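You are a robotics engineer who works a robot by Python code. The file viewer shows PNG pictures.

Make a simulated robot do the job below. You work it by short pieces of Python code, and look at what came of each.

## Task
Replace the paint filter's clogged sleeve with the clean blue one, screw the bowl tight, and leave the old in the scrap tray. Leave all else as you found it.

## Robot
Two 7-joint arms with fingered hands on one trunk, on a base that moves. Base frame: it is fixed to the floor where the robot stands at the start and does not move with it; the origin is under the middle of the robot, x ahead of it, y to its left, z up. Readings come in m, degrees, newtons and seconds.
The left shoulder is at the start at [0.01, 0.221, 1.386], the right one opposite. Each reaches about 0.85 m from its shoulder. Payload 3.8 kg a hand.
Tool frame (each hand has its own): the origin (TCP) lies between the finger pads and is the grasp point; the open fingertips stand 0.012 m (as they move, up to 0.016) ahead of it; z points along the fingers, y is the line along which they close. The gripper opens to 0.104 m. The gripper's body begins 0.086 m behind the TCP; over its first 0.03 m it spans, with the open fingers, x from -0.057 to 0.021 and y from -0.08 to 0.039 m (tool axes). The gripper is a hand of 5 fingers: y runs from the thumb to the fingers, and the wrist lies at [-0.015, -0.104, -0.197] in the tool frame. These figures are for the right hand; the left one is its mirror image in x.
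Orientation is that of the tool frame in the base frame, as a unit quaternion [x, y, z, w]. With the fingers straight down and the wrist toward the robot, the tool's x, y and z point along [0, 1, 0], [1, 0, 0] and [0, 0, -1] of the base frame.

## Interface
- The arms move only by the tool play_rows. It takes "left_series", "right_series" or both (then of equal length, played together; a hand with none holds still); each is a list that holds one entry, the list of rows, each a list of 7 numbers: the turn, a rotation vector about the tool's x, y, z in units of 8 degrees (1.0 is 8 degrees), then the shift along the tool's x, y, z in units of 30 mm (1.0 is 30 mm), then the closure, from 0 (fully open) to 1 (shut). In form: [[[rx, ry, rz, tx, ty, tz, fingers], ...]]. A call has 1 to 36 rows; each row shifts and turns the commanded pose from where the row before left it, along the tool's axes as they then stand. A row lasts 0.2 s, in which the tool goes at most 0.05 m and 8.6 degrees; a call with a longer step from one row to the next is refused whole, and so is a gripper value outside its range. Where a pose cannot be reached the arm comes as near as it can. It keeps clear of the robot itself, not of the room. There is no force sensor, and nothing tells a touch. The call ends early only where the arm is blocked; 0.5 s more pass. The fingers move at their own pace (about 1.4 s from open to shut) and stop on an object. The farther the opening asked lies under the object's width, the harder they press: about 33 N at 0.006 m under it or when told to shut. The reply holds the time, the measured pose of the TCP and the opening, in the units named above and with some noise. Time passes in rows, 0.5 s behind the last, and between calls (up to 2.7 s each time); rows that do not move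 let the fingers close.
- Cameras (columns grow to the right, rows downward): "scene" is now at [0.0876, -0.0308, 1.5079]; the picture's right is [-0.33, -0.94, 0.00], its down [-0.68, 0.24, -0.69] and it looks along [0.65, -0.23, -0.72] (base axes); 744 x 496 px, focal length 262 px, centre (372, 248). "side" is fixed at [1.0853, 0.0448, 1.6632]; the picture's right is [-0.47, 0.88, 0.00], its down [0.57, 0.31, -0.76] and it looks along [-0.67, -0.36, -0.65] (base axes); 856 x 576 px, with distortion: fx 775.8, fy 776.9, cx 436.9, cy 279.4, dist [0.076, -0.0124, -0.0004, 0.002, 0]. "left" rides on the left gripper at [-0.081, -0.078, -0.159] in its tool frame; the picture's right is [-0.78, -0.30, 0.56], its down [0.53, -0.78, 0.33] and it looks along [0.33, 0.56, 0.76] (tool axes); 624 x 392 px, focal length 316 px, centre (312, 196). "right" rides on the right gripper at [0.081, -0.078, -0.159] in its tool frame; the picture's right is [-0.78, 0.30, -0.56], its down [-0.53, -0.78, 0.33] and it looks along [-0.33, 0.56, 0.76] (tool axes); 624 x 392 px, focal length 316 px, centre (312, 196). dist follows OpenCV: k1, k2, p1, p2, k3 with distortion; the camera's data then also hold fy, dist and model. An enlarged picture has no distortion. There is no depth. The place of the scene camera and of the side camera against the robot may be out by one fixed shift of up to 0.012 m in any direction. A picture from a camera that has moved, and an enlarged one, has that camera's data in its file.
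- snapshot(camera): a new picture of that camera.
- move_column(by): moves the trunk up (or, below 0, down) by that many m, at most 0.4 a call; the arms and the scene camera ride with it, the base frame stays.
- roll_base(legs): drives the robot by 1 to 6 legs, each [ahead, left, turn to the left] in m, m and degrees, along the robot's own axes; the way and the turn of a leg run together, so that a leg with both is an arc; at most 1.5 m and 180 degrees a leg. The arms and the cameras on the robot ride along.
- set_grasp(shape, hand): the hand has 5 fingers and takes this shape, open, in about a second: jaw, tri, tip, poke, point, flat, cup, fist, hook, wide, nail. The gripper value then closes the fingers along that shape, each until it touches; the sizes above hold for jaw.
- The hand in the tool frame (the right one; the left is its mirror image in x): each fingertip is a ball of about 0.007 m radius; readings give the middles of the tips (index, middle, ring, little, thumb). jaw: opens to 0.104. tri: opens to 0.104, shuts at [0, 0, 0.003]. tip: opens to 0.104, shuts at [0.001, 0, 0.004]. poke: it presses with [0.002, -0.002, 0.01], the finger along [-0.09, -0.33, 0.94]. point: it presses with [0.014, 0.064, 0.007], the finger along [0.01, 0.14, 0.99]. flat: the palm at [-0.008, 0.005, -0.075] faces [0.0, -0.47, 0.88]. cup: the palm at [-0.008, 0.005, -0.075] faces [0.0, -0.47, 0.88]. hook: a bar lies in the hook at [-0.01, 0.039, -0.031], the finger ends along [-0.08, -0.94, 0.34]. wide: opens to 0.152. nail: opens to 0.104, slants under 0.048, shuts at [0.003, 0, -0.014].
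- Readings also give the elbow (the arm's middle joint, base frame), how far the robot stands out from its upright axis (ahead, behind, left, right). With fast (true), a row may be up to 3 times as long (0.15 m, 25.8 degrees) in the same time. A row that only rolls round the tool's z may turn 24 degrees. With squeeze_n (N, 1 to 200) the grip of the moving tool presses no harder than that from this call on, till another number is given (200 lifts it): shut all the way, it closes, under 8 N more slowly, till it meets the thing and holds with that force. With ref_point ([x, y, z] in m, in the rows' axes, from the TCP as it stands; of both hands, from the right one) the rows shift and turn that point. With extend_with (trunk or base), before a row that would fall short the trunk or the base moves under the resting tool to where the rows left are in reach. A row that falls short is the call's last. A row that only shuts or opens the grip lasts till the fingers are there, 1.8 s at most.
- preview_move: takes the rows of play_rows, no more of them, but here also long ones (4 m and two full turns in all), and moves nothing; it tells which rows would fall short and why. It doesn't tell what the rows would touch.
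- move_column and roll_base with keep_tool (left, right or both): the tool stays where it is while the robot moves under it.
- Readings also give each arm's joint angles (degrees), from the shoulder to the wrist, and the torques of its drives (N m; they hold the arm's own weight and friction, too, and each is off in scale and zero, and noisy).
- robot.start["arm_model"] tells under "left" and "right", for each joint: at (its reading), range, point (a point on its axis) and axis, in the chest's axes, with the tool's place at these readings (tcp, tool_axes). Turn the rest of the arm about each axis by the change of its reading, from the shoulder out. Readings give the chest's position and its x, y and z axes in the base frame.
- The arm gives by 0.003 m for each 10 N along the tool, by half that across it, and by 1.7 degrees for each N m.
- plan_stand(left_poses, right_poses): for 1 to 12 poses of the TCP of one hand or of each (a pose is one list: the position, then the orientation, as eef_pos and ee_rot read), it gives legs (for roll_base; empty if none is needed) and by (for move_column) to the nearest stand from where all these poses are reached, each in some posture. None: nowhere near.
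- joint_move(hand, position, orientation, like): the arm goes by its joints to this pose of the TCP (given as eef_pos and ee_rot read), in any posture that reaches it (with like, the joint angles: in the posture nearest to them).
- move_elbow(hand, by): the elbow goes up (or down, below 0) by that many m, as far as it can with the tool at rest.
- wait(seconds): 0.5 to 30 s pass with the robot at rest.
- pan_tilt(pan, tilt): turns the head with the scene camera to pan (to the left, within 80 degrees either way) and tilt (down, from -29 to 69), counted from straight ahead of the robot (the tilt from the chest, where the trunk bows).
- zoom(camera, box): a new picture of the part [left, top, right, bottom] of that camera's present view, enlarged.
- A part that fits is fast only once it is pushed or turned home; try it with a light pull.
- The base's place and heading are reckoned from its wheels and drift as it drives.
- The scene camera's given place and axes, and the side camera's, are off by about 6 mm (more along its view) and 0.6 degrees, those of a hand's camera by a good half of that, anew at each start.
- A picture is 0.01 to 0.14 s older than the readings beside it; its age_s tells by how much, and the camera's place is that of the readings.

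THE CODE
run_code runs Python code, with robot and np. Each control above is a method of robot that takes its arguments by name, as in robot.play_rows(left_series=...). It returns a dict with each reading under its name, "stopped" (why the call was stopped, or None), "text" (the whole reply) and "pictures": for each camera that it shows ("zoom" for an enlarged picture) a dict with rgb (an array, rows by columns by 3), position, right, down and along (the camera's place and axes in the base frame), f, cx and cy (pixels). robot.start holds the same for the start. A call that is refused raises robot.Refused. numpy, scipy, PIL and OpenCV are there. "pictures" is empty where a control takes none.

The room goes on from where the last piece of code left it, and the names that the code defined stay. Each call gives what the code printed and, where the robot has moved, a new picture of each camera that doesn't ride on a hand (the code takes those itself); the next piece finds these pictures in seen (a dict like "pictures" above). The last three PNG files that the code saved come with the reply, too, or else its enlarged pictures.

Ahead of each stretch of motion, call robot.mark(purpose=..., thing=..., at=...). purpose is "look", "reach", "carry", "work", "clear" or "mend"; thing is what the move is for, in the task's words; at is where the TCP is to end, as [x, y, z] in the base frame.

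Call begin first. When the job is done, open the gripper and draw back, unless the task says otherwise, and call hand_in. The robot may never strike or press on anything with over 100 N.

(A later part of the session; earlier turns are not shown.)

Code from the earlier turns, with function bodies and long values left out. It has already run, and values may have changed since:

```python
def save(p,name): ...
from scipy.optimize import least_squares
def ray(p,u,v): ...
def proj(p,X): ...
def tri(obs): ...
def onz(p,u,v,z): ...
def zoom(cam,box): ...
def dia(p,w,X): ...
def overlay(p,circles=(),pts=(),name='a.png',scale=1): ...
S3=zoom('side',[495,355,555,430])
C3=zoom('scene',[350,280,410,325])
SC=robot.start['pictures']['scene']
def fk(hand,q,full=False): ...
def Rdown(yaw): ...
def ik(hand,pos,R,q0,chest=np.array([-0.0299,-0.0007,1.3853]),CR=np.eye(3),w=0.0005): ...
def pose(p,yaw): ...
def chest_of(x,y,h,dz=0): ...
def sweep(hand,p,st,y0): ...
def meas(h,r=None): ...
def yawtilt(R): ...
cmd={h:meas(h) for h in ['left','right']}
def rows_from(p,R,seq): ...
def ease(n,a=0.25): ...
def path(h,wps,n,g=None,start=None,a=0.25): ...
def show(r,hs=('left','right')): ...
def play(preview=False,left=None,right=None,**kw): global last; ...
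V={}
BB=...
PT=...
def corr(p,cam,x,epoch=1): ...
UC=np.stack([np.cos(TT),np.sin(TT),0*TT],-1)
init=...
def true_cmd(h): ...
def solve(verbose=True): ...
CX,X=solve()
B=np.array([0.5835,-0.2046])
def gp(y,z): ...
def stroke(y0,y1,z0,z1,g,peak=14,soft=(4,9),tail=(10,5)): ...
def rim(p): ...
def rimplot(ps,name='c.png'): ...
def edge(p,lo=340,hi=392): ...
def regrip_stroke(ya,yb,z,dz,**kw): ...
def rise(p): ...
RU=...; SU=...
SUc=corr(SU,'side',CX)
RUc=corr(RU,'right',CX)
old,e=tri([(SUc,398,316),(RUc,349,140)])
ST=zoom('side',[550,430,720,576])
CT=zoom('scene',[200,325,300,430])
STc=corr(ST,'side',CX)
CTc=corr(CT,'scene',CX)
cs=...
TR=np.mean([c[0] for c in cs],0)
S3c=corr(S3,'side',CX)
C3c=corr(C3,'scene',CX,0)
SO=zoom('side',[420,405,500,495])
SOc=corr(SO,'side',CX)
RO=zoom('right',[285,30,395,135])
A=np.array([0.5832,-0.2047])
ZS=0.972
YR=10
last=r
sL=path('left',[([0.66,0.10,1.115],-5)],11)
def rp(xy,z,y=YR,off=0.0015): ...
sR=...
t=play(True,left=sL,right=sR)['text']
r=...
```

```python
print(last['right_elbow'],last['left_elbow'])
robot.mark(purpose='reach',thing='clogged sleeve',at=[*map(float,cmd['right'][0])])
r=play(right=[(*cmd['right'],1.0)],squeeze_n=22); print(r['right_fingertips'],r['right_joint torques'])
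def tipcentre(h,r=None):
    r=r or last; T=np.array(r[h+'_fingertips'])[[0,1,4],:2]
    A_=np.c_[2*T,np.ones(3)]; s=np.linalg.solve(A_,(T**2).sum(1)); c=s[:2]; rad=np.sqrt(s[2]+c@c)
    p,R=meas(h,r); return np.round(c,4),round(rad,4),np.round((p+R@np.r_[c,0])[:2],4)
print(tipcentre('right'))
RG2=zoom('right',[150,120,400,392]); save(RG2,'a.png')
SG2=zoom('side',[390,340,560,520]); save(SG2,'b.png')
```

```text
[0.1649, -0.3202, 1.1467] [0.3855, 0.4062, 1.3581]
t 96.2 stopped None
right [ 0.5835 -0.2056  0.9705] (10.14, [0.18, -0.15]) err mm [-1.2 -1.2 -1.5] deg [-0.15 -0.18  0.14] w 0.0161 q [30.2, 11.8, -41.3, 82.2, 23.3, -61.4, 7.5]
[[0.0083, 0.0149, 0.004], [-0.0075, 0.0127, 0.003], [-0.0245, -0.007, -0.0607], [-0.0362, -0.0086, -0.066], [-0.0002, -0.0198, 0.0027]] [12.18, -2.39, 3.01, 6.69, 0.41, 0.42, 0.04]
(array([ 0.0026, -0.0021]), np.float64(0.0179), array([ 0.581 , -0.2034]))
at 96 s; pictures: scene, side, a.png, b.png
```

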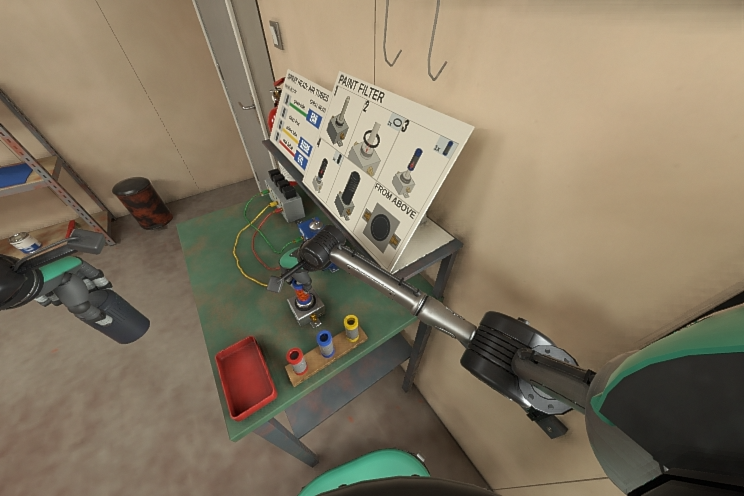

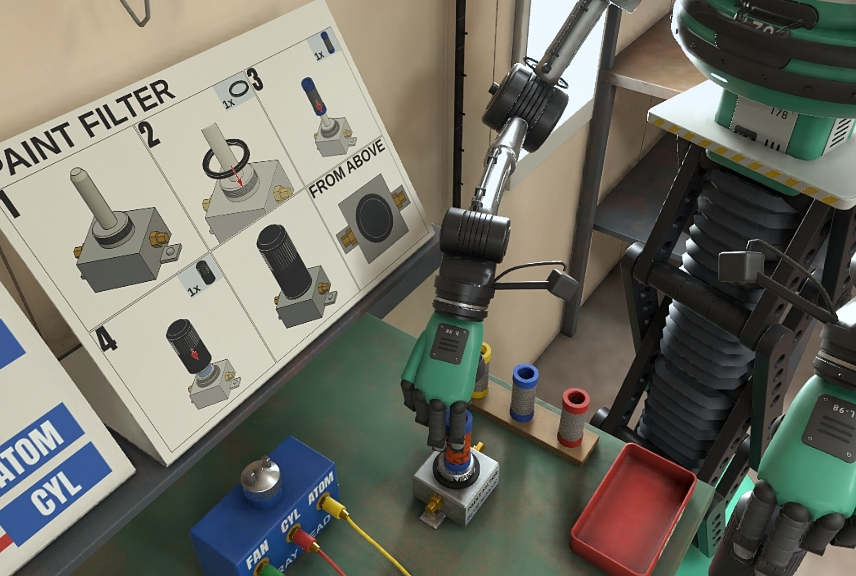

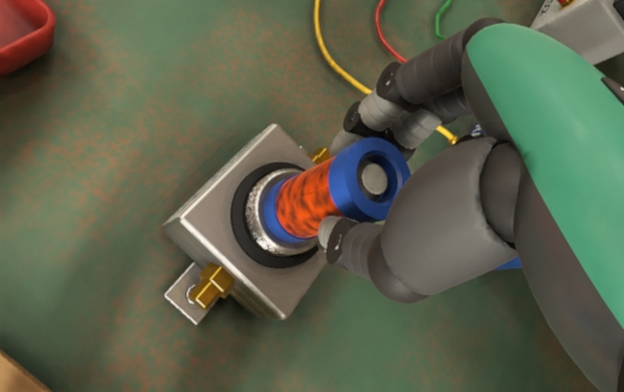

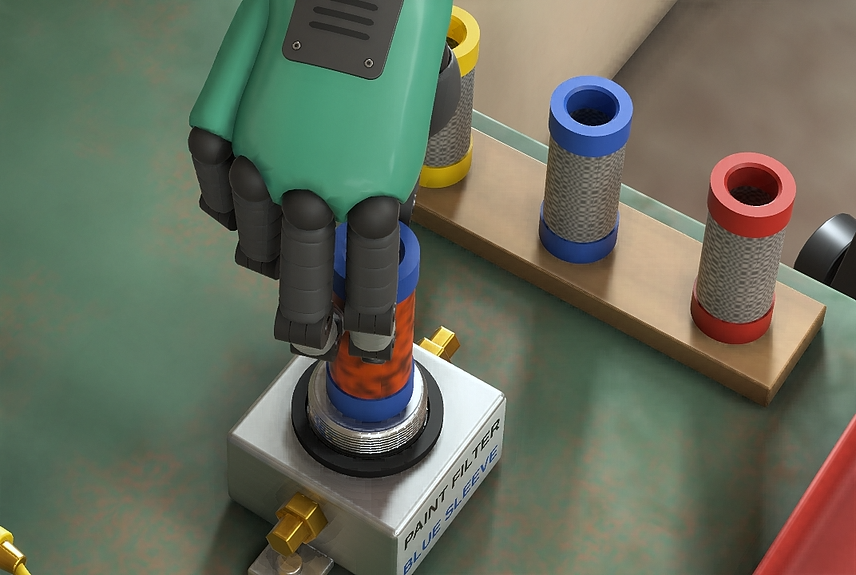

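```python
p0,R0_=cmd['right']
robot.mark(purpose='carry',thing='clogged sleeve (draw it off the spigot)',at=[*map(float,p0+[0,0,0.088])])
s=[(p0+[0,0,d],R0_,1.0) for d in (0.003,0.009,0.018,0.030,0.044,0.058,0.071,0.082,0.088)]
r=play(right=s); print(r['right_fingertips'],r['right_joint torques'],tipcentre('right'))
RG3=zoom('right',[150,120,400,392]); save(RG3,'a.png')
SG3=zoom('side',[390,300,560,520]); save(SG3,'b.png')
CG3=zoom('scene',[260,235,350,335]); save(CG3,'c.png')
```

```text
t 98.4 stopped None
right [ 0.5855 -0.204   1.058 ] (10.14, [0.09, -0.07]) err mm [ 0.8  0.4 -2. ] deg [-0.07 -0.09  0.14] w 0.0144 q [35.0, 12.3, -38.8, 91.3, 25.8, -74.4, 9.4]
[[0.0103, 0.0148, 0.0038], [-0.0079, 0.012, 0.0042], [-0.0254, -0.0055, -0.0651], [-0.0373, -0.0062, -0.0703], [0.0012, -0.021, 0.0036]] [14.02, -2.51, 3.97, 6.07, -0.14, 0.63, 0.04] (array([ 0.0037, -0.0026]), np.float64(0.0186), array([ 0.5823, -0.2009]))
at 98 s; pictures: scene, side, a.png, b.png, c.png
```

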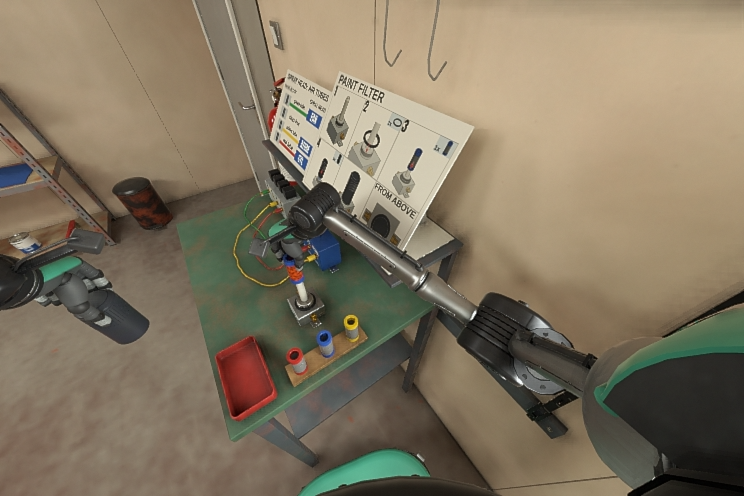

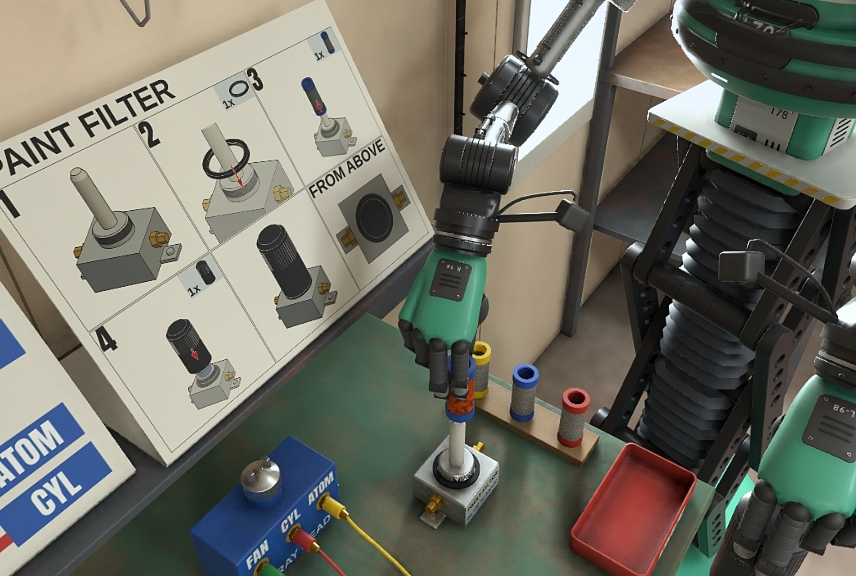

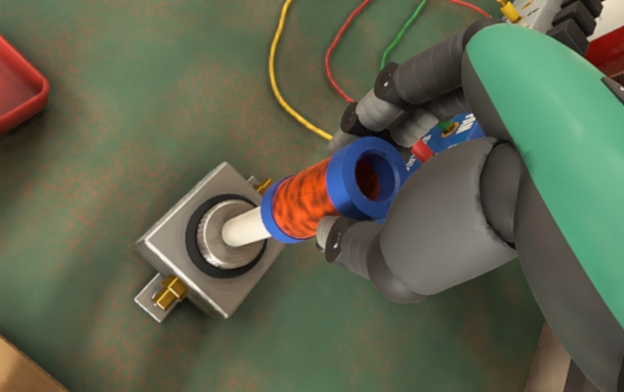

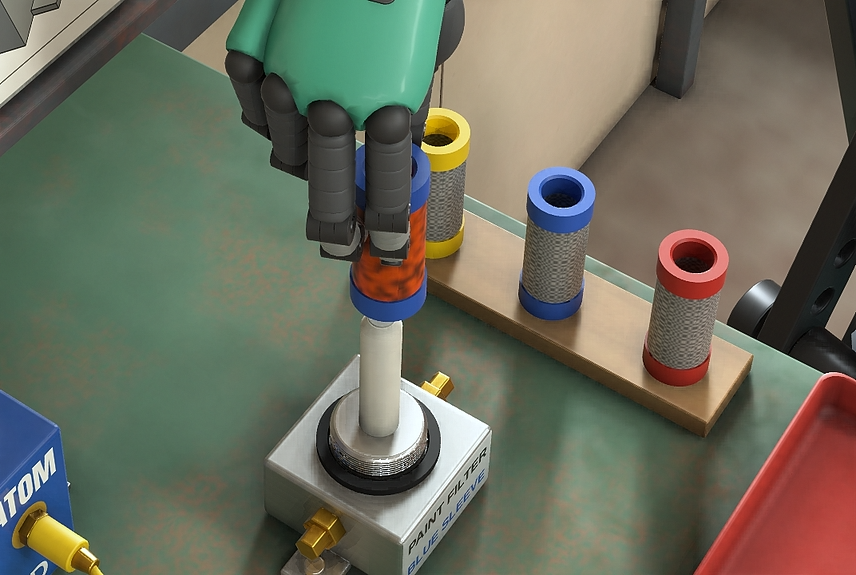

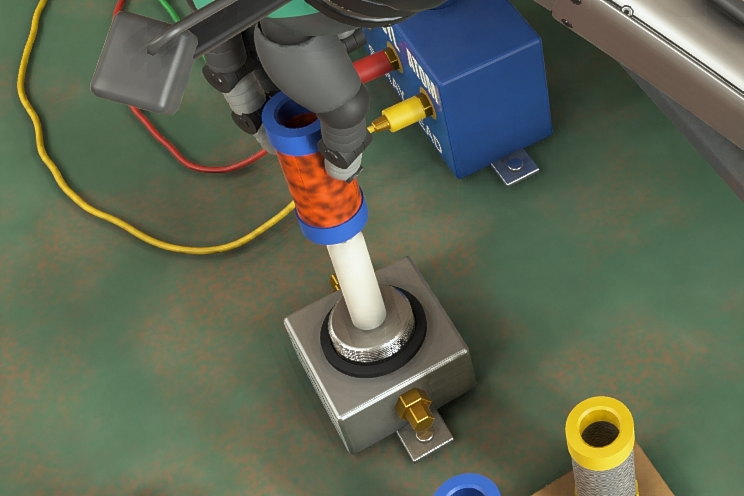

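```python
TP=np.array([0.515,-0.012])
s=path('right',[([0.572,-0.15,1.058],13),([0.525,-0.035,1.01],22),([*TP,0.955],24),([*TP,0.925],24)],12)
s+=[(np.r_[TP,z],Rdown(24),1.0) for z in (0.921,0.918)]
t=play(True,right=s)['text']
if 'every row is in reach' in t:
    robot.mark(purpose='carry',thing='clogged sleeve to the scrap tray',at=[*map(float,TP),0.918])
    r=play(right=s); print(r['right_fingertips'],r['right_joint torques'],r['right_elbow'])
    RG4=zoom('right',[150,120,400,392]); save(RG4,'a.png')
    SG4=zoom('side',[560,410,720,576]); save(SG4,'b.png')
    CG4=zoom('scene',[200,325,300,430]); save(CG4,'c.png')
```

```text
every row is in reach
right fingertips at the last pose, as now bent (base frame): [[0.524, 0.003, 0.914], [0.529, -0.015, 0.914], [0.521, -0.037, 0.983], [0.524, -0.049, 0.988], [0.495, -0.02, 0.915]]
t 101.5 stopped None
right [ 0.5163 -0.0099  0.9187] (23.67, [-0.1, 0.06]) err mm [1.3 2.1 0.7] deg [ 0.06  0.1  -0.33] w 0.0155 q [27.5, 3.8, -63.6, 82.3, 14.7, -56.4, 19.3]
[[0.0074, 0.015, 0.0037], [-0.0104, 0.0111, 0.0045], [-0.0251, -0.0035, -0.065], [-0.0365, -0.0057, -0.0703], [0.0001, -0.0202, 0.0036]] [9.39, -5.47, 3.18, 5.33, -0.3, 0.55, 0.0] [0.1656, -0.2679, 1.1346]
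at 102 s; pictures: scene, side, a.png, b.png, c.png
```

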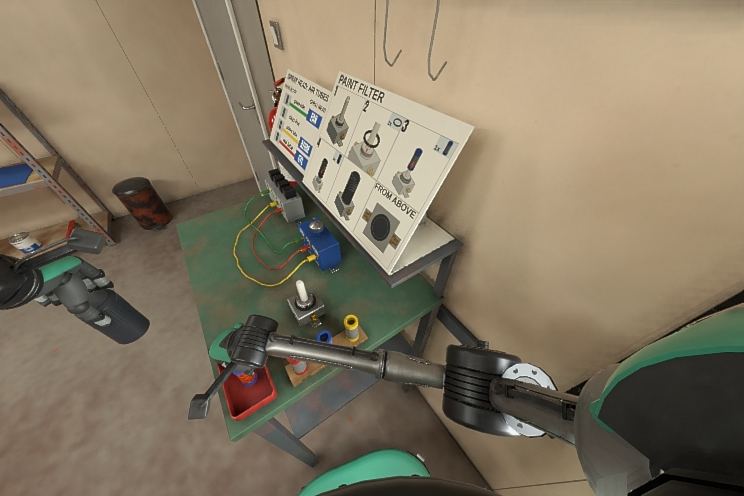

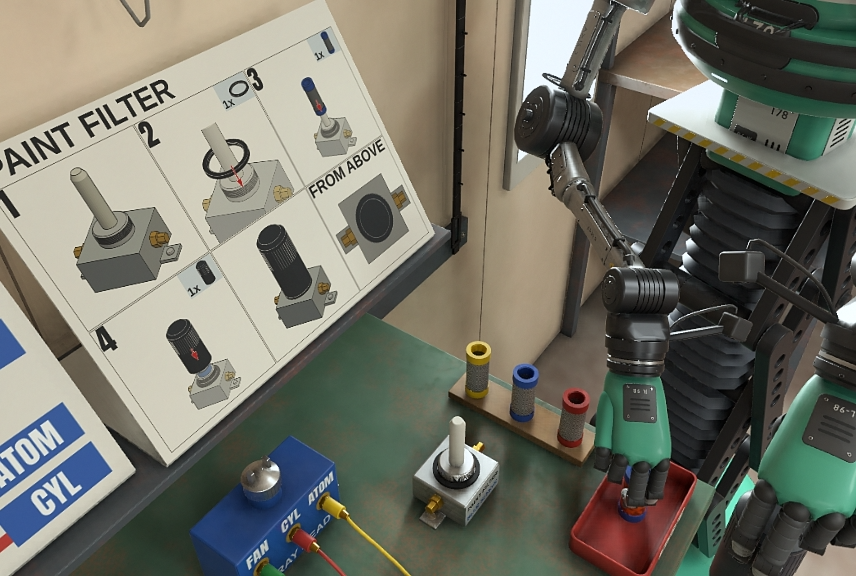

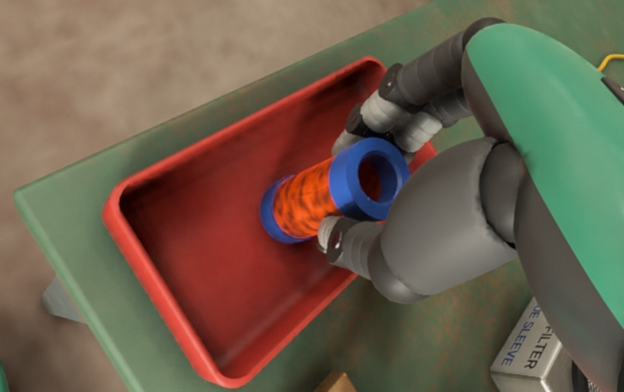

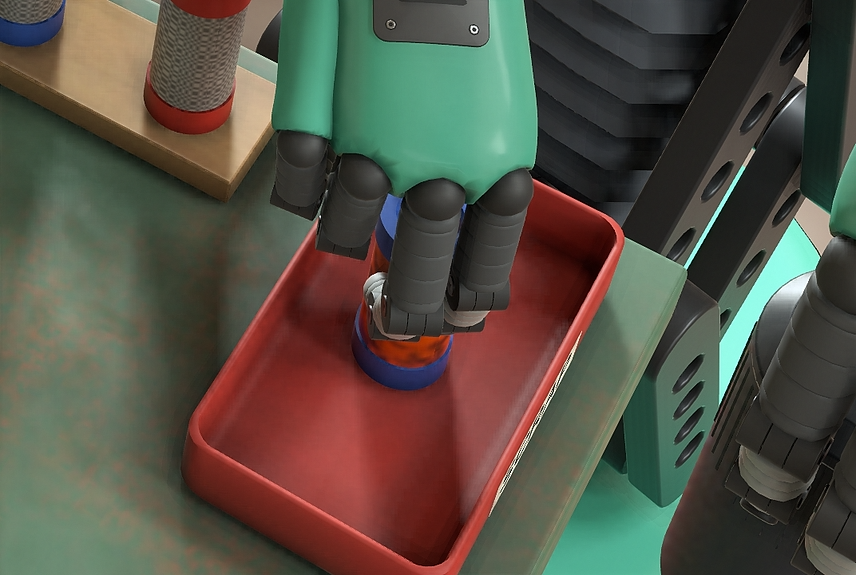

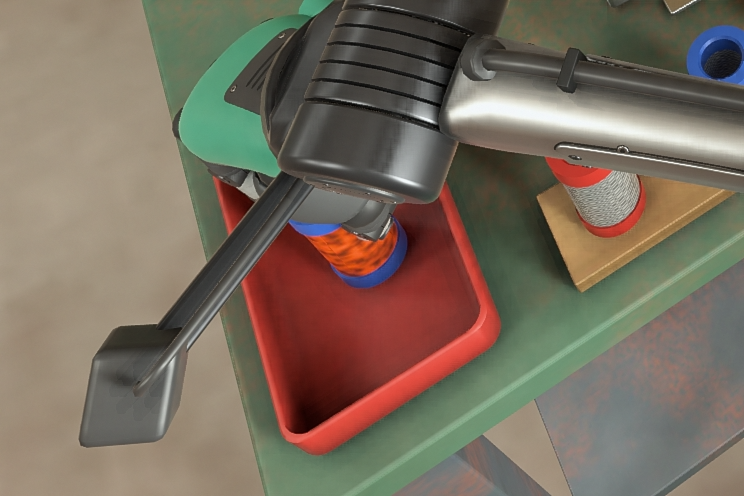

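```python
def fitring(obs,rad,x0,zfix=None):
    def f(x):
        res=[]
        for p,b in obs:
            u=proj(p,x+rad*UC); m=np.r_[u.min(0),u.max(0)]; s=p['f']/np.dot(x-p['position'],p['along'])
            res+=[(m[j]-b[j])/s*1000 for j in range(4) if b[j] is not None]
        if zfix is not None: res.append((x[2]-zfix)*1000)
        return res
    s=least_squares(f,x0,x_scale=0.001); return np.round(s.x,4),np.round(s.fun,1)
print(fitring([(corr(SG4,'side',CX),(352,None,None,390)),(corr(CG4,'scene',CX),(None,None,408,289)),(corr(RG4,'right',CX),(260,None,None,244))],0.0158,[0.515,-0.01,0.862]))
for n in ['RG','RG3']: V[n]=(globals()[n],'right',1)
PT['t1']['RG']=(167,293); PT['t2']['RG']=(198,323); PT['t1']['RG3']=(135,299); PT['t2']['RG3']=(160,322)
V['RO']=(RO,'right',1); V['SO']=(SO,'side',2)
init['old']=[0.583,-0.2047,0.9917]
BB['old']={'RG':(353,138,413,202),'SO':(319,None,504,159),'RO':(333,44,419,147)}
CX,X=solve()
```

```text
(array([ 0.5114, -0.0108,  0.8629]), array([-0. ,  0.1, -0.5, -0.6, -0.6,  0.5]))
bowl C2 [ 0.1 -0.3 -0.2  1. ]
blue CZ2 [ 0.2 -1.4 -0.4  0.8]
red CZ2 [ 0.2 -0.6 -1.7  1.7]
yellow S1 [ 0.1 -0.  -0.   1.1]
old RG [-1.3 -0.8  0.9  5.5]
old RO [ 0.3  0.6 -0.3 -1.4]
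b1 C1 [-0.5  1. ]
b1 CZ2 [ 0.6 -0.9]
side [-2.7 -1.8  2.8] [-0.02 -0.1  -0.08]
scene [ 6.1 -4.  16.4] [ 0.58  0.05 -0.16]
left [-0.2 -1.9  1.3] [0.01 0.17 0.03]
right [ 1.3  4.5 -0.9] [0.04 0.17 0.11]
odo [-2.5  0.5] 0.24261058539910962 radii [0.02187132 0.01581594]
bowl [ 0.5824 -0.2051  1.0039] [0.8 0.8 2.2]
blue [ 0.4449 -0.1794  0.9461] [0.9 0.8 2.2]
red [ 0.4526 -0.1101  0.9461] [0.9 0.8 2.2]
yellow [ 0.4371 -0.2487  0.9462] [0.9 0.9 2.2]
b1 [ 0.4799 -0.0836  0.8697] [1.  0.9 2.4]
b2 [ 0.4316 -0.0781  0.8696] [1.  0.9 2.4]
b3 [ 0.458  -0.2805  0.8697] [1.  1.  2.4]
t1 [ 0.5249 -0.1867  0.8621] [0.9 0.9 2.6]
t2 [ 0.5219 -0.2091  0.8622] [0.9 0.9 2.6]
old [ 0.583 -0.205  0.99 ] [1.2 0.9 2.3]
at 102 s; pictures: none, as the robot has not moved
```

```python
BL=X['blue'][:2].copy(); ZB=0.9265
pT=np.r_[TP,0.917]
s1=[(pT,Rdown(24),1.0),(pT,Rdown(24),0.40)]
s2=path('right',[([*TP,0.955],24,0.4),([0.505,-0.04,0.988],22,0.4),([0.456,-0.16,0.988],12,0.4),(rp(BL,0.962,YR,0.002),YR,0.4),(rp(BL,ZB,YR,0.002),YR,0.4)],15,g=0.4,start=(pT,Rdown(24)))
print(np.round([x[0] for x in s2],3))
t=play(True,right=s1+s2)['text']
if 'every row is in reach' in t:
    robot.mark(purpose='clear',thing='clogged sleeve (let go in the scrap tray)',at=[*map(float,pT)])
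    r=play(right=s1); print(r['right_fingertips'])
    robot.mark(purpose='reach',thing='clean blue sleeve',at=[*map(float,s2[-1][0])])
    r=play(right=s2); print(r['right_fingertips'],r['right_elbow'])
    RB=zoom('right',[150,120,400,392]); overlay(corr(RB,'right',CX),circles=[(X['blue'],0.0158)],name='a.png')
    SB_=zoom('side',[460,300,600,460]); save(SB_,'b.png')
    RBf=robot.snapshot(camera='right')['pictures']['right']; save(RBf,'c.png')
```

```text
[[ 0.515 -0.012  0.924]
 [ 0.515 -0.012  0.937]
 [ 0.515 -0.012  0.955]
 [ 0.511 -0.022  0.977]
 [ 0.505 -0.041  0.988]
 [ 0.497 -0.06   0.988]
 [ 0.489 -0.082  0.988]
 [ 0.479 -0.106  0.988]
 [ 0.47  -0.129  0.988]
 [ 0.461 -0.149  0.988]
 [ 0.453 -0.166  0.985]
 [ 0.447 -0.179  0.964]
 [ 0.447 -0.179  0.947]
 [ 0.447 -0.179  0.934]
 [ 0.447 -0.179  0.926]]
every row is in reach
right fingertips at the last pose, as now bent (base frame): [[0.46, -0.169, 0.922], [0.459, -0.188, 0.922], [0.447, -0.205, 0.991], [0.448, -0.217, 0.996], [0.427, -0.183, 0.923]]
t 103.4 stopped None
right [ 0.5155 -0.0118  0.9154] (23.67, [-0.1, 0.06]) err mm [ 0.5  0.2 -1.6] deg [ 0.06  0.1  -0.33] w 0.0632 q [27.3, 3.9, -63.7, 82.1, 14.6, -56.1, 19.3]
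[[0.0089, 0.0387, 0.0036], [-0.0093, 0.0374, 0.0037], [-0.0247, -0.007, -0.0563], [-0.037, -0.0087, -0.0618], [-0.0009, -0.0397, 0.0026]]
t 106.8 stopped None
right [ 0.4471 -0.1796  0.9265] (9.98, [-0.15, -0.18]) err mm [ 0.2 -0.5  0. ] deg [-0.18  0.15 -0.02] w 0.0629 q [16.2, 31.3, -53.3, 107.8, 15.5, -58.0, 27.0]
[[0.0089, 0.0387, 0.0036], [-0.0093, 0.0374, 0.0037], [-0.025, -0.0069, -0.0552], [-0.0359, -0.0086, -0.0604], [-0.0009, -0.0397, 0.0026]] [0.0593, -0.3735, 1.1356]
at 107 s; pictures: scene, side, a.png, b.png, c.png
```

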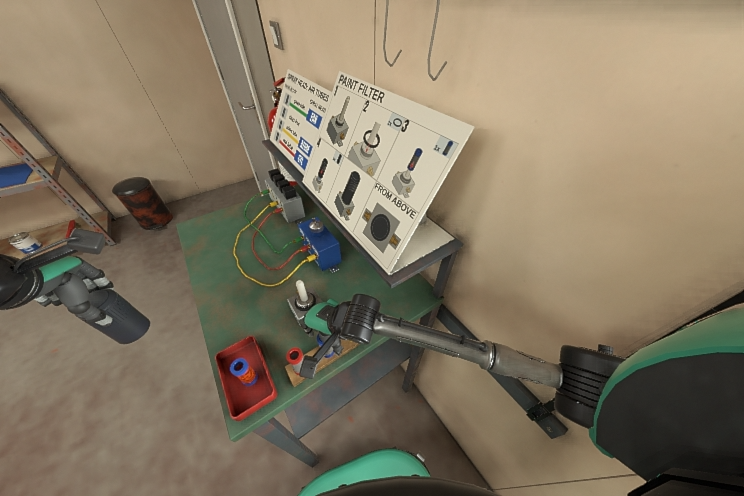

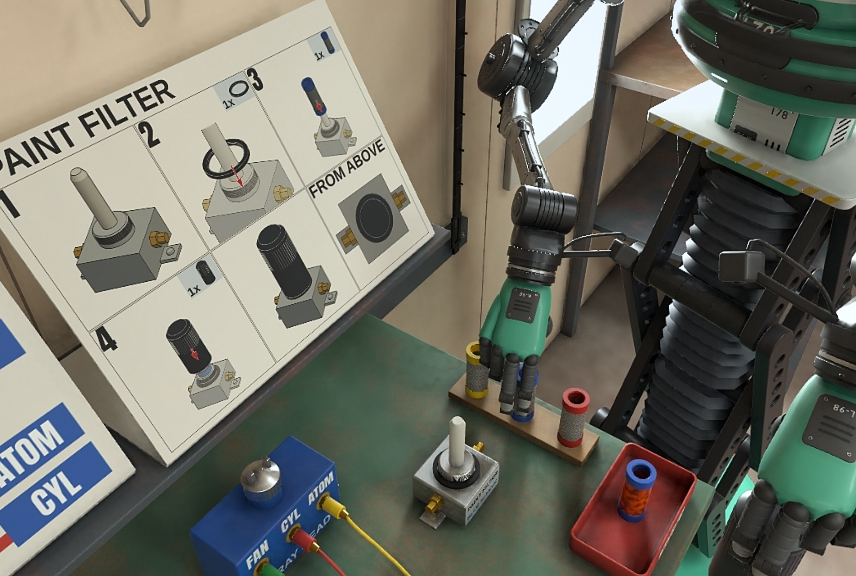

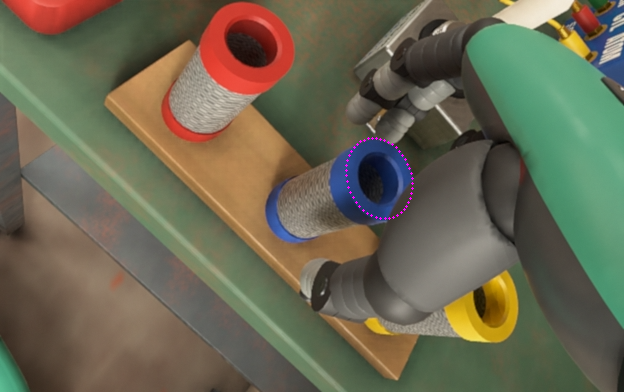

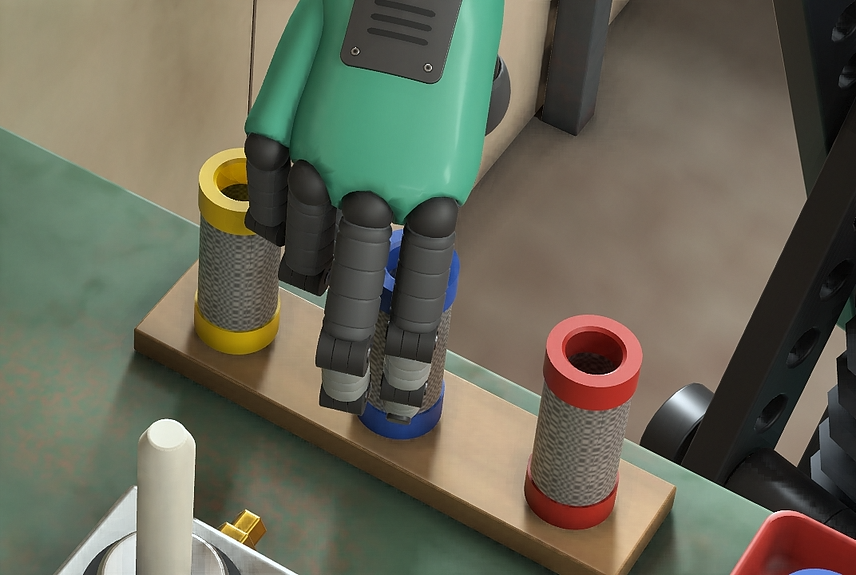

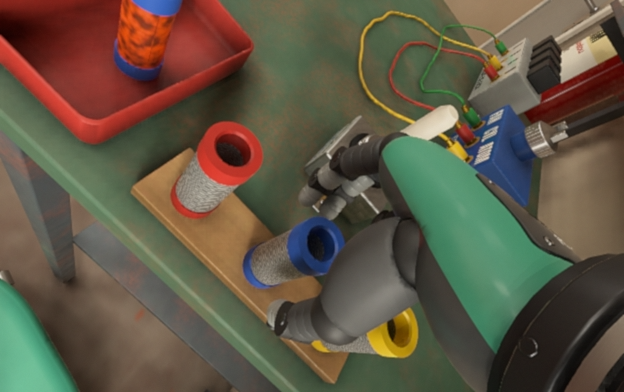

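```python
SP=zoom('side',[430,405,490,480]); SPc=corr(SP,'side',CX)
CP=zoom('scene',[275,265,335,330]); 
r=play(right=[(*cmd['right'],1.0)],squeeze_n=22); print(r['right_fingertips'],tipcentre('right'))
p0,R0_=cmd['right']
if 0.008<r['right_gripper_width']<0.035:
    hov=rp(A,1.055,YR,0.002)
    s=[(p0+[0,0,d],R0_,1.0) for d in (0.004,0.012,0.026,0.044)]
    s+=path('right',[([0.456,-0.181,1.005],YR),([0.50,-0.189,1.048],YR),([0.55,-0.199,1.057],YR),(hov,YR)],10,start=(s[-1][0],R0_),a=0.2)[1:]
    print(np.round([x[0] for x in s],3))
    robot.mark(purpose='carry',thing='clean blue sleeve to the spigot',at=[*map(float,hov)])
    r=play(right=s); print(r['right_fingertips'],tipcentre('right'),r['right_elbow'])
    RH1=zoom('right',[200,170,360,330]); save(RH1,'a.png')
    SH1=zoom('side',[420,345,500,445]); save(SH1,'b.png')
    CH1=zoom('scene',[270,245,330,310]); save(CH1,'c.png')
```

```text
t 109.2 stopped None
right [ 0.4472 -0.1796  0.9266] (9.98, [-0.15, -0.18]) err mm [ 0.3 -0.5  0.1] deg [-0.18  0.15 -0.02] w 0.0152 q [16.2, 31.3, -53.3, 107.8, 15.4, -58.0, 27.1]
[[0.0108, 0.0159, 0.005], [-0.0092, 0.0117, 0.0026], [-0.0237, -0.0068, -0.0603], [-0.0351, -0.0083, -0.0666], [-0.0004, -0.0209, 0.003]] (array([ 0.0042, -0.0022]), np.float64(0.0193), array([ 0.4443, -0.1759]))
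[[ 0.447 -0.179  0.93 ]
 [ 0.447 -0.179  0.938]
 [ 0.447 -0.179  0.952]
 [ 0.447 -0.179  0.97 ]
 [ 0.453 -0.18   0.998]
 [ 0.463 -0.182  1.017]
 [ 0.478 -0.185  1.034]
 [ 0.496 -0.188  1.046]
 [ 0.515 -0.192  1.052]
 [ 0.536 -0.196  1.056]
 [ 0.557 -0.2    1.057]
 [ 0.577 -0.203  1.056]
 [ 0.585 -0.204  1.055]]
t 112.2 stopped None
right [ 0.5857 -0.2058  1.0559] (9.98, [-0.24, -0.1]) err mm [ 0.5 -1.4  0.9] deg [-0.1   0.24 -0.02] w 0.0147 q [40.2, 17.6, -46.8, 90.6, 31.3, -70.7, 15.3]
[[0.0081, 0.0151, 0.0047], [-0.0087, 0.012, 0.0046], [-0.0238, -0.005, -0.0666], [-0.0374, -0.0052, -0.0697], [0.0, -0.0196, 0.0038]] (array([ 0.0026, -0.0019]), np.float64(0.0179), array([ 0.5834, -0.2036])) [0.1884, -0.3566, 1.1837]
at 112 s; pictures: scene, side, a.png, b.png, c.png
```

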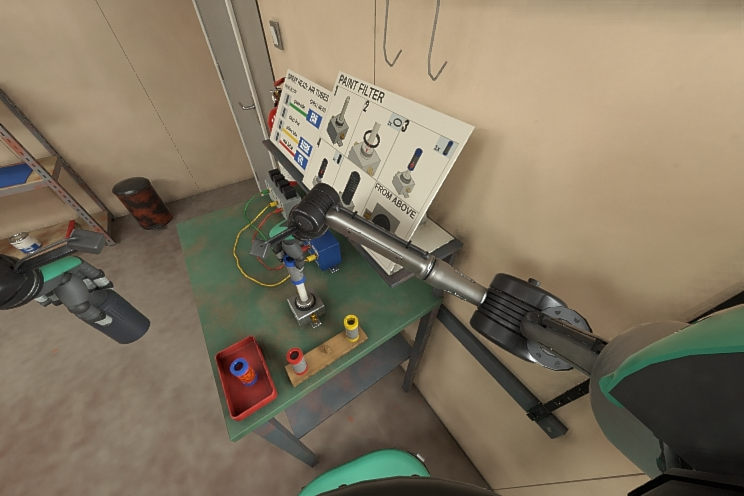

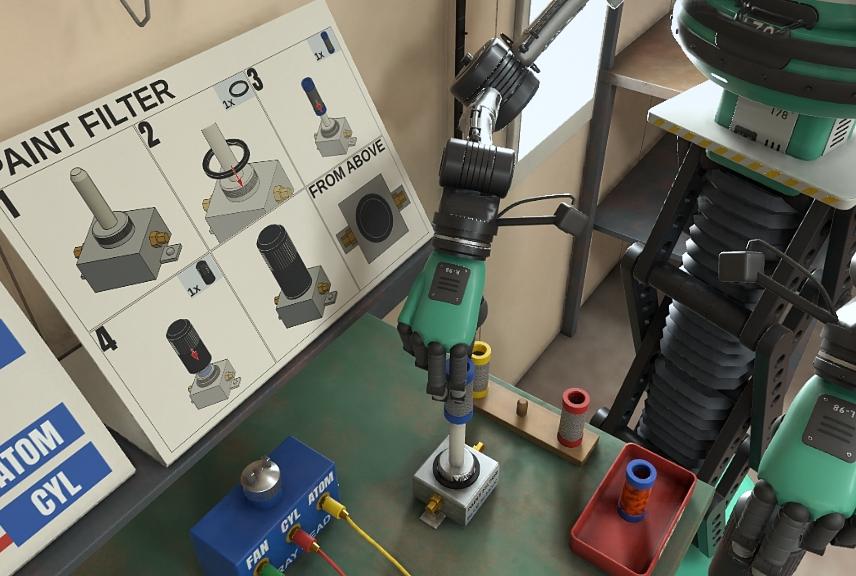

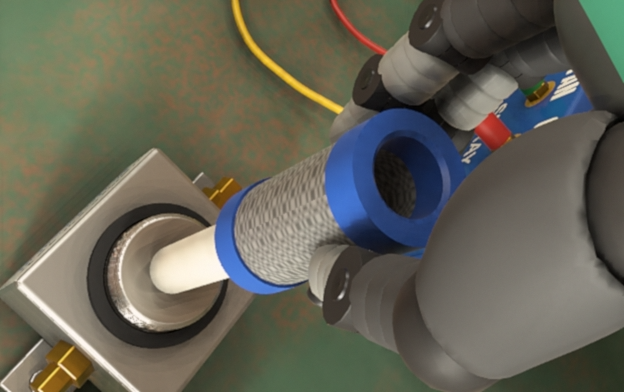

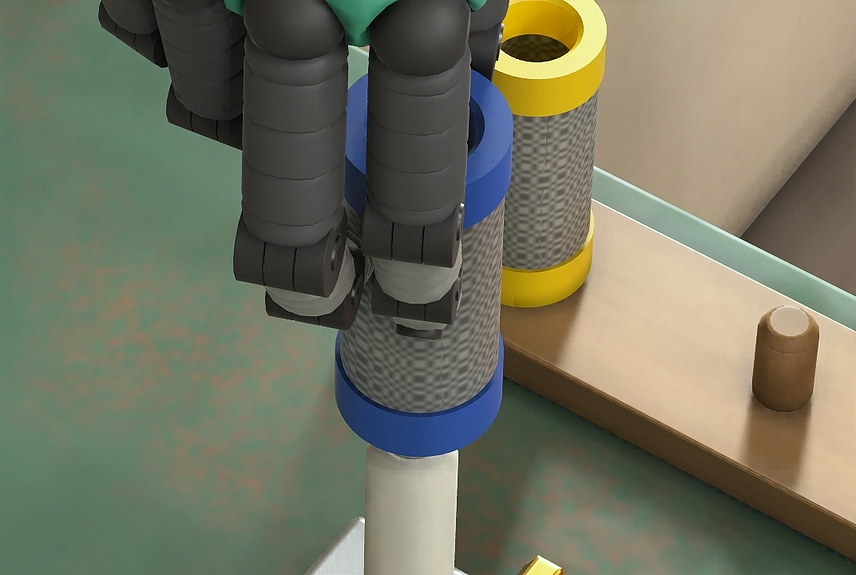

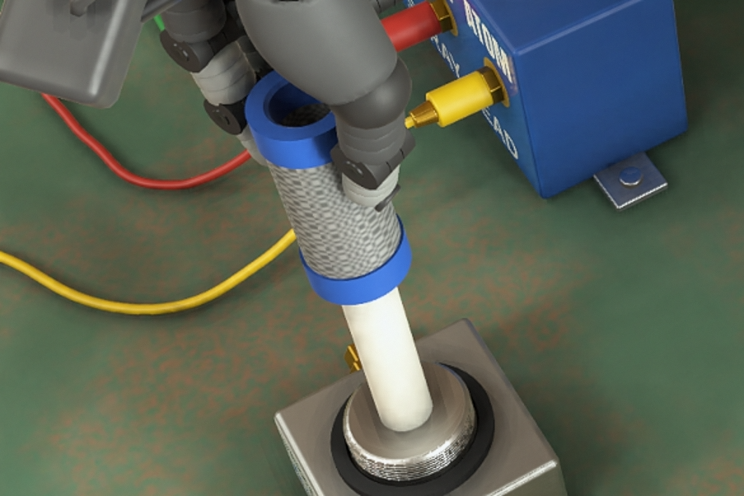

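```python
SH1c=corr(SH1,'side',CX); CH1c=corr(CH1,'scene',CX); RH1c=corr(RH1,'right',CX)
foot,e=fitring([(SH1c,(335,None,502,457)),(CH1c,(None,None,412,305)),(RH1c,(215,None,None,294))],0.0158,[0.583,-0.204,1.0]); print('foot',foot,e)
top,e=fitring([(SH1c,(345,None,513,None)),(CH1c,(246,None,None,146)),(RH1c,(355,108,468,241))],0.0158,[0.583,-0.204,1.076]); print('top',top,e)
print('spigot base',fitring([(CH1c,(None,None,432,432)),(RH1c,(149,None,None,294)),(corr(SG3,'side',CX),(359,None,399,437))],0.0089,[0.583,-0.205,0.915]))
sp=np.array([0.5828,-0.205,0.9855])
overlay(SPc,circles=[(sp,0.006),([*sp[:2],0.915],0.0089)],name='a.png'); overlay(corr(CP,'scene',CX),circles=[(sp,0.006),([*sp[:2],0.915],0.0089)],name='b.png')
overlay(SH1c,circles=[(sp,0.006),(foot,0.0158),(top,0.0158)],name='c.png')
```

```text
foot [ 0.5813 -0.2049  0.9969] [ 0.  -0.3  0.2 -0.2 -1.  -1.   0.5]
top [ 0.5837 -0.2034  1.073 ] [-1.2  0.2 -1.1 -2.4 -1.5  0.3 -1.3  1.3]
spigot base (array([ 0.5828, -0.2049,  0.914 ]), array([-0. , -1.2, -0.9,  0.6,  0. ,  0.1,  0.5]))
at 112 s; pictures: a.png, b.png, c.png
```

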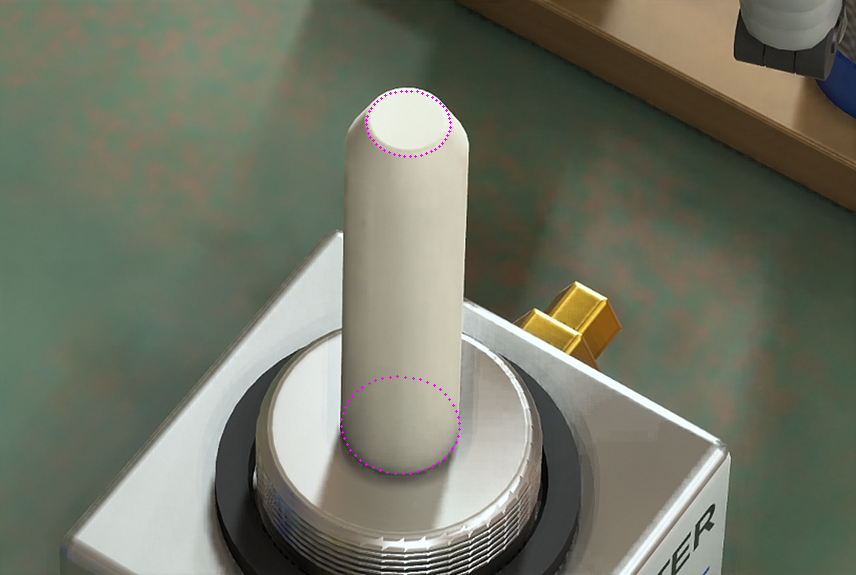

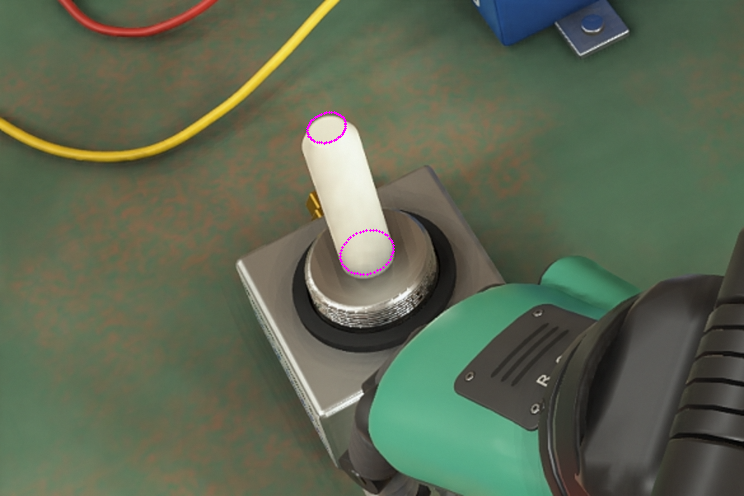

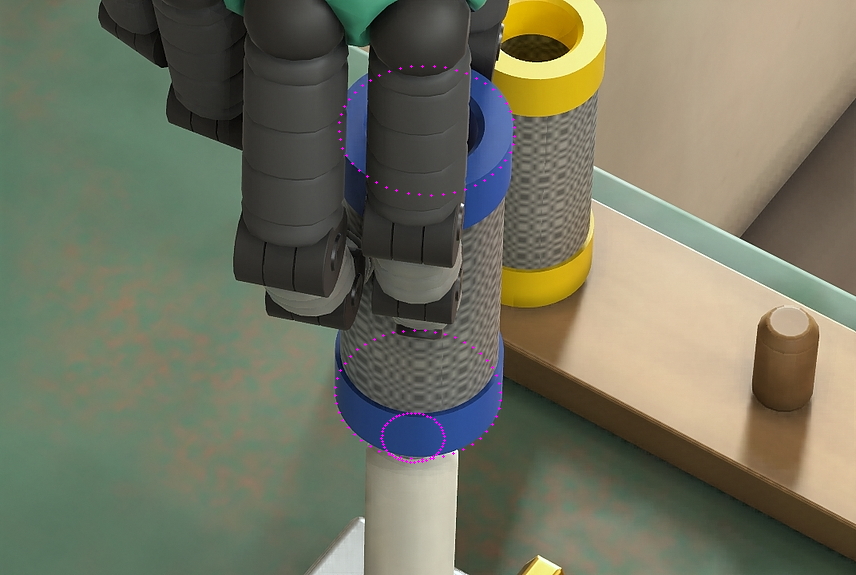

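```python
p0,R0_=cmd['right']
ds=[0.005,0.010,0.015,0.021,0.029,0.040,0.052,0.063,0.072,0.078,0.082,0.085]
s=[(p0+[0.0008 if d<0.03 else 0.0,-0.0003,-d],R0_,1.0) for d in ds]
robot.mark(purpose='work',thing='clean blue sleeve (slide it onto the spigot)',at=[*map(float,s[-1][0])])
r=play(right=s); print(r['right_fingertips'],tipcentre('right'),r['right_joint torques'],r['right_elbow'])
SO2=zoom('side',[420,405,500,495]); save(SO2,'a.png')
RG5=zoom('right',[150,120,400,392]); save(RG5,'b.png')
CH2=zoom('scene',[275,265,335,330]); save(CH2,'c.png')
```

```text
t 114.9 stopped None
right [ 0.5859 -0.2046  0.9705] (9.98, [0.01, -0.16]) err mm [0.7 0.1 0.5] deg [-0.16 -0.01 -0.02] w 0.0147 q [35.2, 16.0, -49.2, 81.5, 27.7, -58.8, 13.3]
[[0.0081, 0.0151, 0.0047], [-0.0087, 0.012, 0.0046], [-0.0238, -0.005, -0.0666], [-0.0374, -0.0052, -0.0697], [-0.0006, -0.0207, 0.0025]] (array([ 0.0027, -0.0025]), np.float64(0.0185), array([ 0.5829, -0.2024])) [11.66, -2.1, 4.02, 4.82, -0.13, 0.69, -0.03] [0.1708, -0.3399, 1.1635]
at 115 s; pictures: scene, side, a.png, b.png, c.png
```

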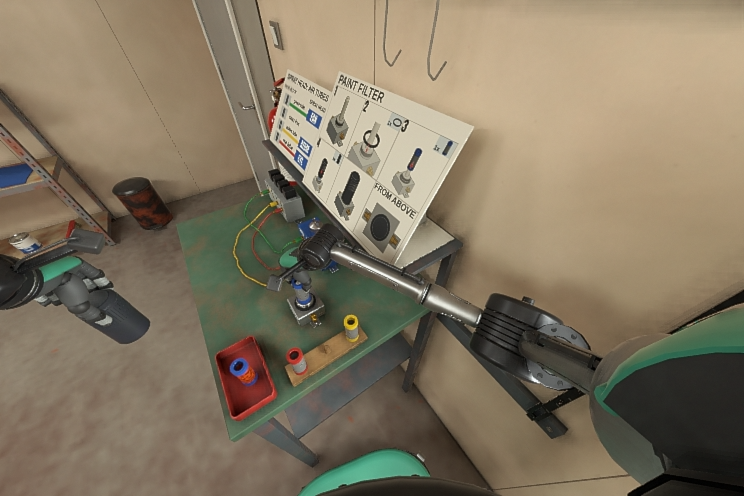

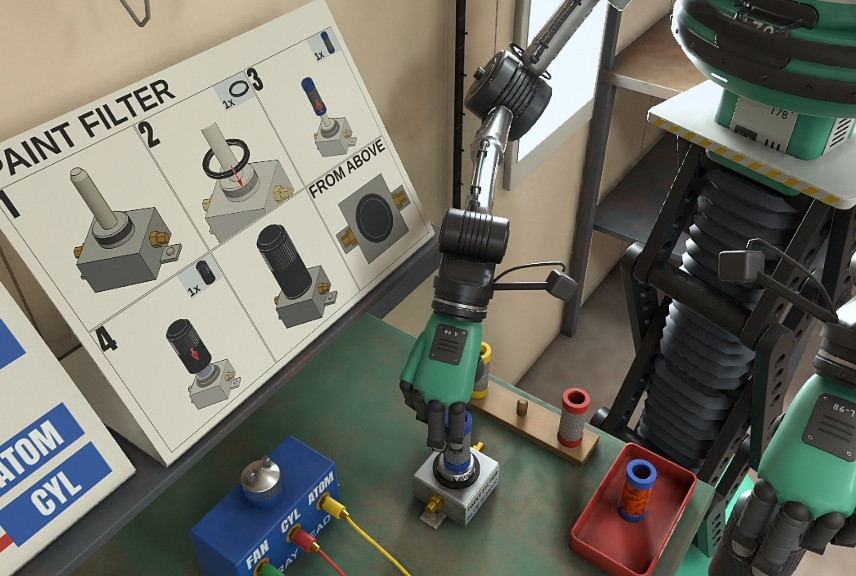

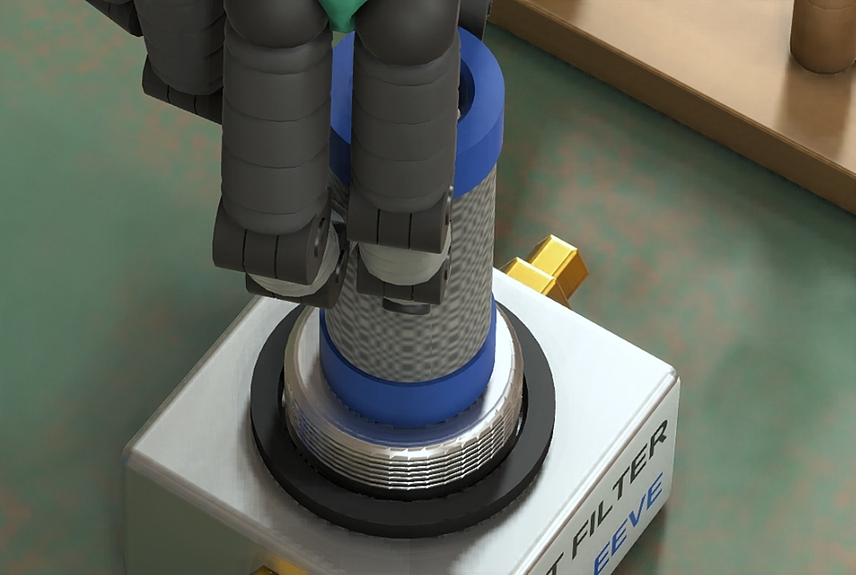

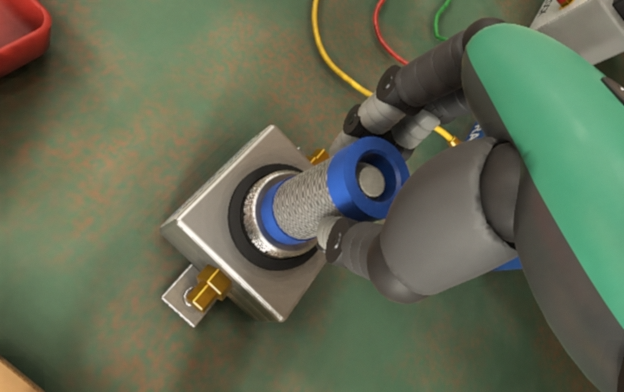

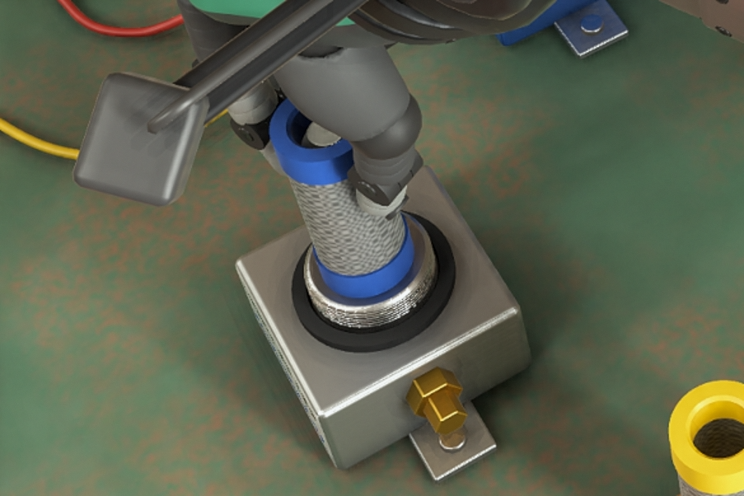

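```python
SCn=corr(seen['scene'],'scene',CX); SDn=corr(seen['side'],'side',CX)
print('bracket',tri([(SDn,459,235),(SCn,540,412)]), tri([(corr(SC,'scene',CX,0),571,449),(SCn,540,412)]))
print('bar end',tri([(corr(SC,'scene',CX,0),591,479),(SCn,561,435)]))
ch=np.array(last['chest position']); CR=np.array(last['chest axes']).T
def swivel(q,hand='right'):
    pts=fk(hand,q,True)[2]; S,E,W=[CR@pts[i]+ch for i in (1,3,5)]
    a=(W-S)/np.linalg.norm(W-S); e=E-S-a*np.dot(E-S,a); d=np.array([0,0,-1.]); d=d-a*np.dot(d,a); d/=np.linalg.norm(d)
    return round(np.degrees(np.arctan2(np.dot(np.cross(d,e),a),np.dot(d,e))),1),np.round(E,3)
for q in [[-21.9,15.2,-19.6,138.1,3.7,-75.4,4.1],[30.2,11.8,-41.4,82.2,23.3,-61.5,7.5],[35.0,12.3,-38.8,91.3,25.8,-74.4,9.4],[27.5,3.8,-63.6,82.3,14.7,-56.4,19.3],[16.2,31.3,-53.3,107.8,15.5,-58.0,27.0],[40.2,17.6,-46.8,90.6,31.3,-70.7,15.3],last['right_joint angles']]: print(swivel(q))
q=np.array(last['right_joint angles'])
for p in [[0.585,-0.204,1.03],[0.52,-0.2,1.03],[0.46,-0.2,1.02],[0.40,-0.2,1.01],[0.35,-0.2,1.0]]:
    q,e=ik('right',p,Rdown(10),q,ch,CR); print(p,np.round(q),swivel(q))
```

```text
bracket (array([ 0.0320292 , -0.48641114,  0.78154015]), [0.0048, 0.0048]) (array([ 0.03430781, -0.48527142,  0.78490921]), [0.0044, 0.0044])
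bar end (array([-0.01320948, -0.46892149,  0.80382705]), [0.0018, 0.0018])
(np.float64(-7.8), array([-0.073, -0.253,  1.112]))
(np.float64(-31.0), array([ 0.165, -0.318,  1.147]))
(np.float64(-31.0), array([ 0.182, -0.329,  1.163]))
(np.float64(-31.3), array([ 0.166, -0.267,  1.132]))
(np.float64(-42.4), array([ 0.062, -0.375,  1.14 ]))
(np.float64(-40.9), array([ 0.187, -0.356,  1.182]))
(np.float64(-40.2), array([ 0.173, -0.341,  1.163]))
[0.585, -0.204, 1.03] [ 38.  17. -47.  89.  30. -67.  15.] (np.float64(-40.4), array([ 0.181, -0.352,  1.174]))
[0.52, -0.2, 1.03] [ 30.  25. -47. 105.  28. -71.  20.] (np.float64(-41.8), array([ 0.131, -0.375,  1.16 ]))
[0.46, -0.2, 1.02] [ 21.  33. -46. 117.  25. -71.  24.] (np.float64(-43.7), array([ 0.079, -0.394,  1.155]))
[0.4, -0.2, 1.01] [ 12.  41. -46. 128.  22. -69.  28.] (np.float64(-46.4), array([ 0.026, -0.411,  1.163]))
[0.35, -0.2, 1.0] [  4.  49. -45. 135.  17. -65.  32.] (np.float64(-49.4), array([-0.017, -0.425,  1.181]))
at 115 s; pictures: none, as the robot has not moved
```

```python
def emulate(hand,q,seq):
    out=[]
    for p,R,g in seq:
        q,e=ik(hand,p,R,q,ch,CR); out.append((np.round(p,3),swivel(q,hand),round(e,1)))
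    return q,out
q,o=emulate('right',np.array([27.3,3.9,-63.7,82.1,14.6,-56.1,19.3]),s2); print('check vs -42.4:',o[-1])
for end,y in [([0.38,-0.10,1.0],15),([0.38,-0.12,1.0],0),([0.38,-0.08,0.995],5),([0.39,-0.13,1.0],10)]:
    s=path('right',[(cmd['right'][0]+[0,0,0.035],10),([0.555,-0.19,1.035],10),([0.47,-0.15,1.025],y),(end,y)],13,g=0.4)
    q,o=emulate('right',np.array(last['right_joint angles']),s); print(end,y,o[-1],np.round(q),min(x[1][1][1] for x in o))
```

```text
check vs -42.4: (array([ 0.447, -0.179,  0.926]), (np.float64(-41.2), array([ 0.059, -0.372,  1.137])), np.float64(0.0))
[0.38, -0.1, 1.0] 15 (array([ 0.38, -0.1 ,  1.  ]), (np.float64(-33.5), array([ 0.05 , -0.365,  1.132])), np.float64(0.0)) [ 13.  30. -58. 128.   9. -74.  31.] -0.372
[0.38, -0.12, 1.0] 0 (array([ 0.38, -0.12,  1.  ]), (np.float64(-30.7), array([ 0.043, -0.357,  1.127])), np.float64(0.0)) [ 11.  29. -58. 129.  -0. -80.  44.] -0.359
[0.38, -0.08, 0.995] 5 (array([ 0.38 , -0.08 ,  0.995]), (np.float64(-27.1), array([ 0.057, -0.337,  1.119])), np.float64(0.0)) [ 12.  25. -62. 126.  -2. -80.  42.] -0.36
[0.39, -0.13, 1.0] 10 (array([ 0.39, -0.13,  1.  ]), (np.float64(-36.3), array([ 0.045, -0.375,  1.138])), np.float64(0.0)) [ 13.  33. -55. 127.  10. -74.  34.] -0.375
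at 115 s; pictures: none, as the robot has not moved
```

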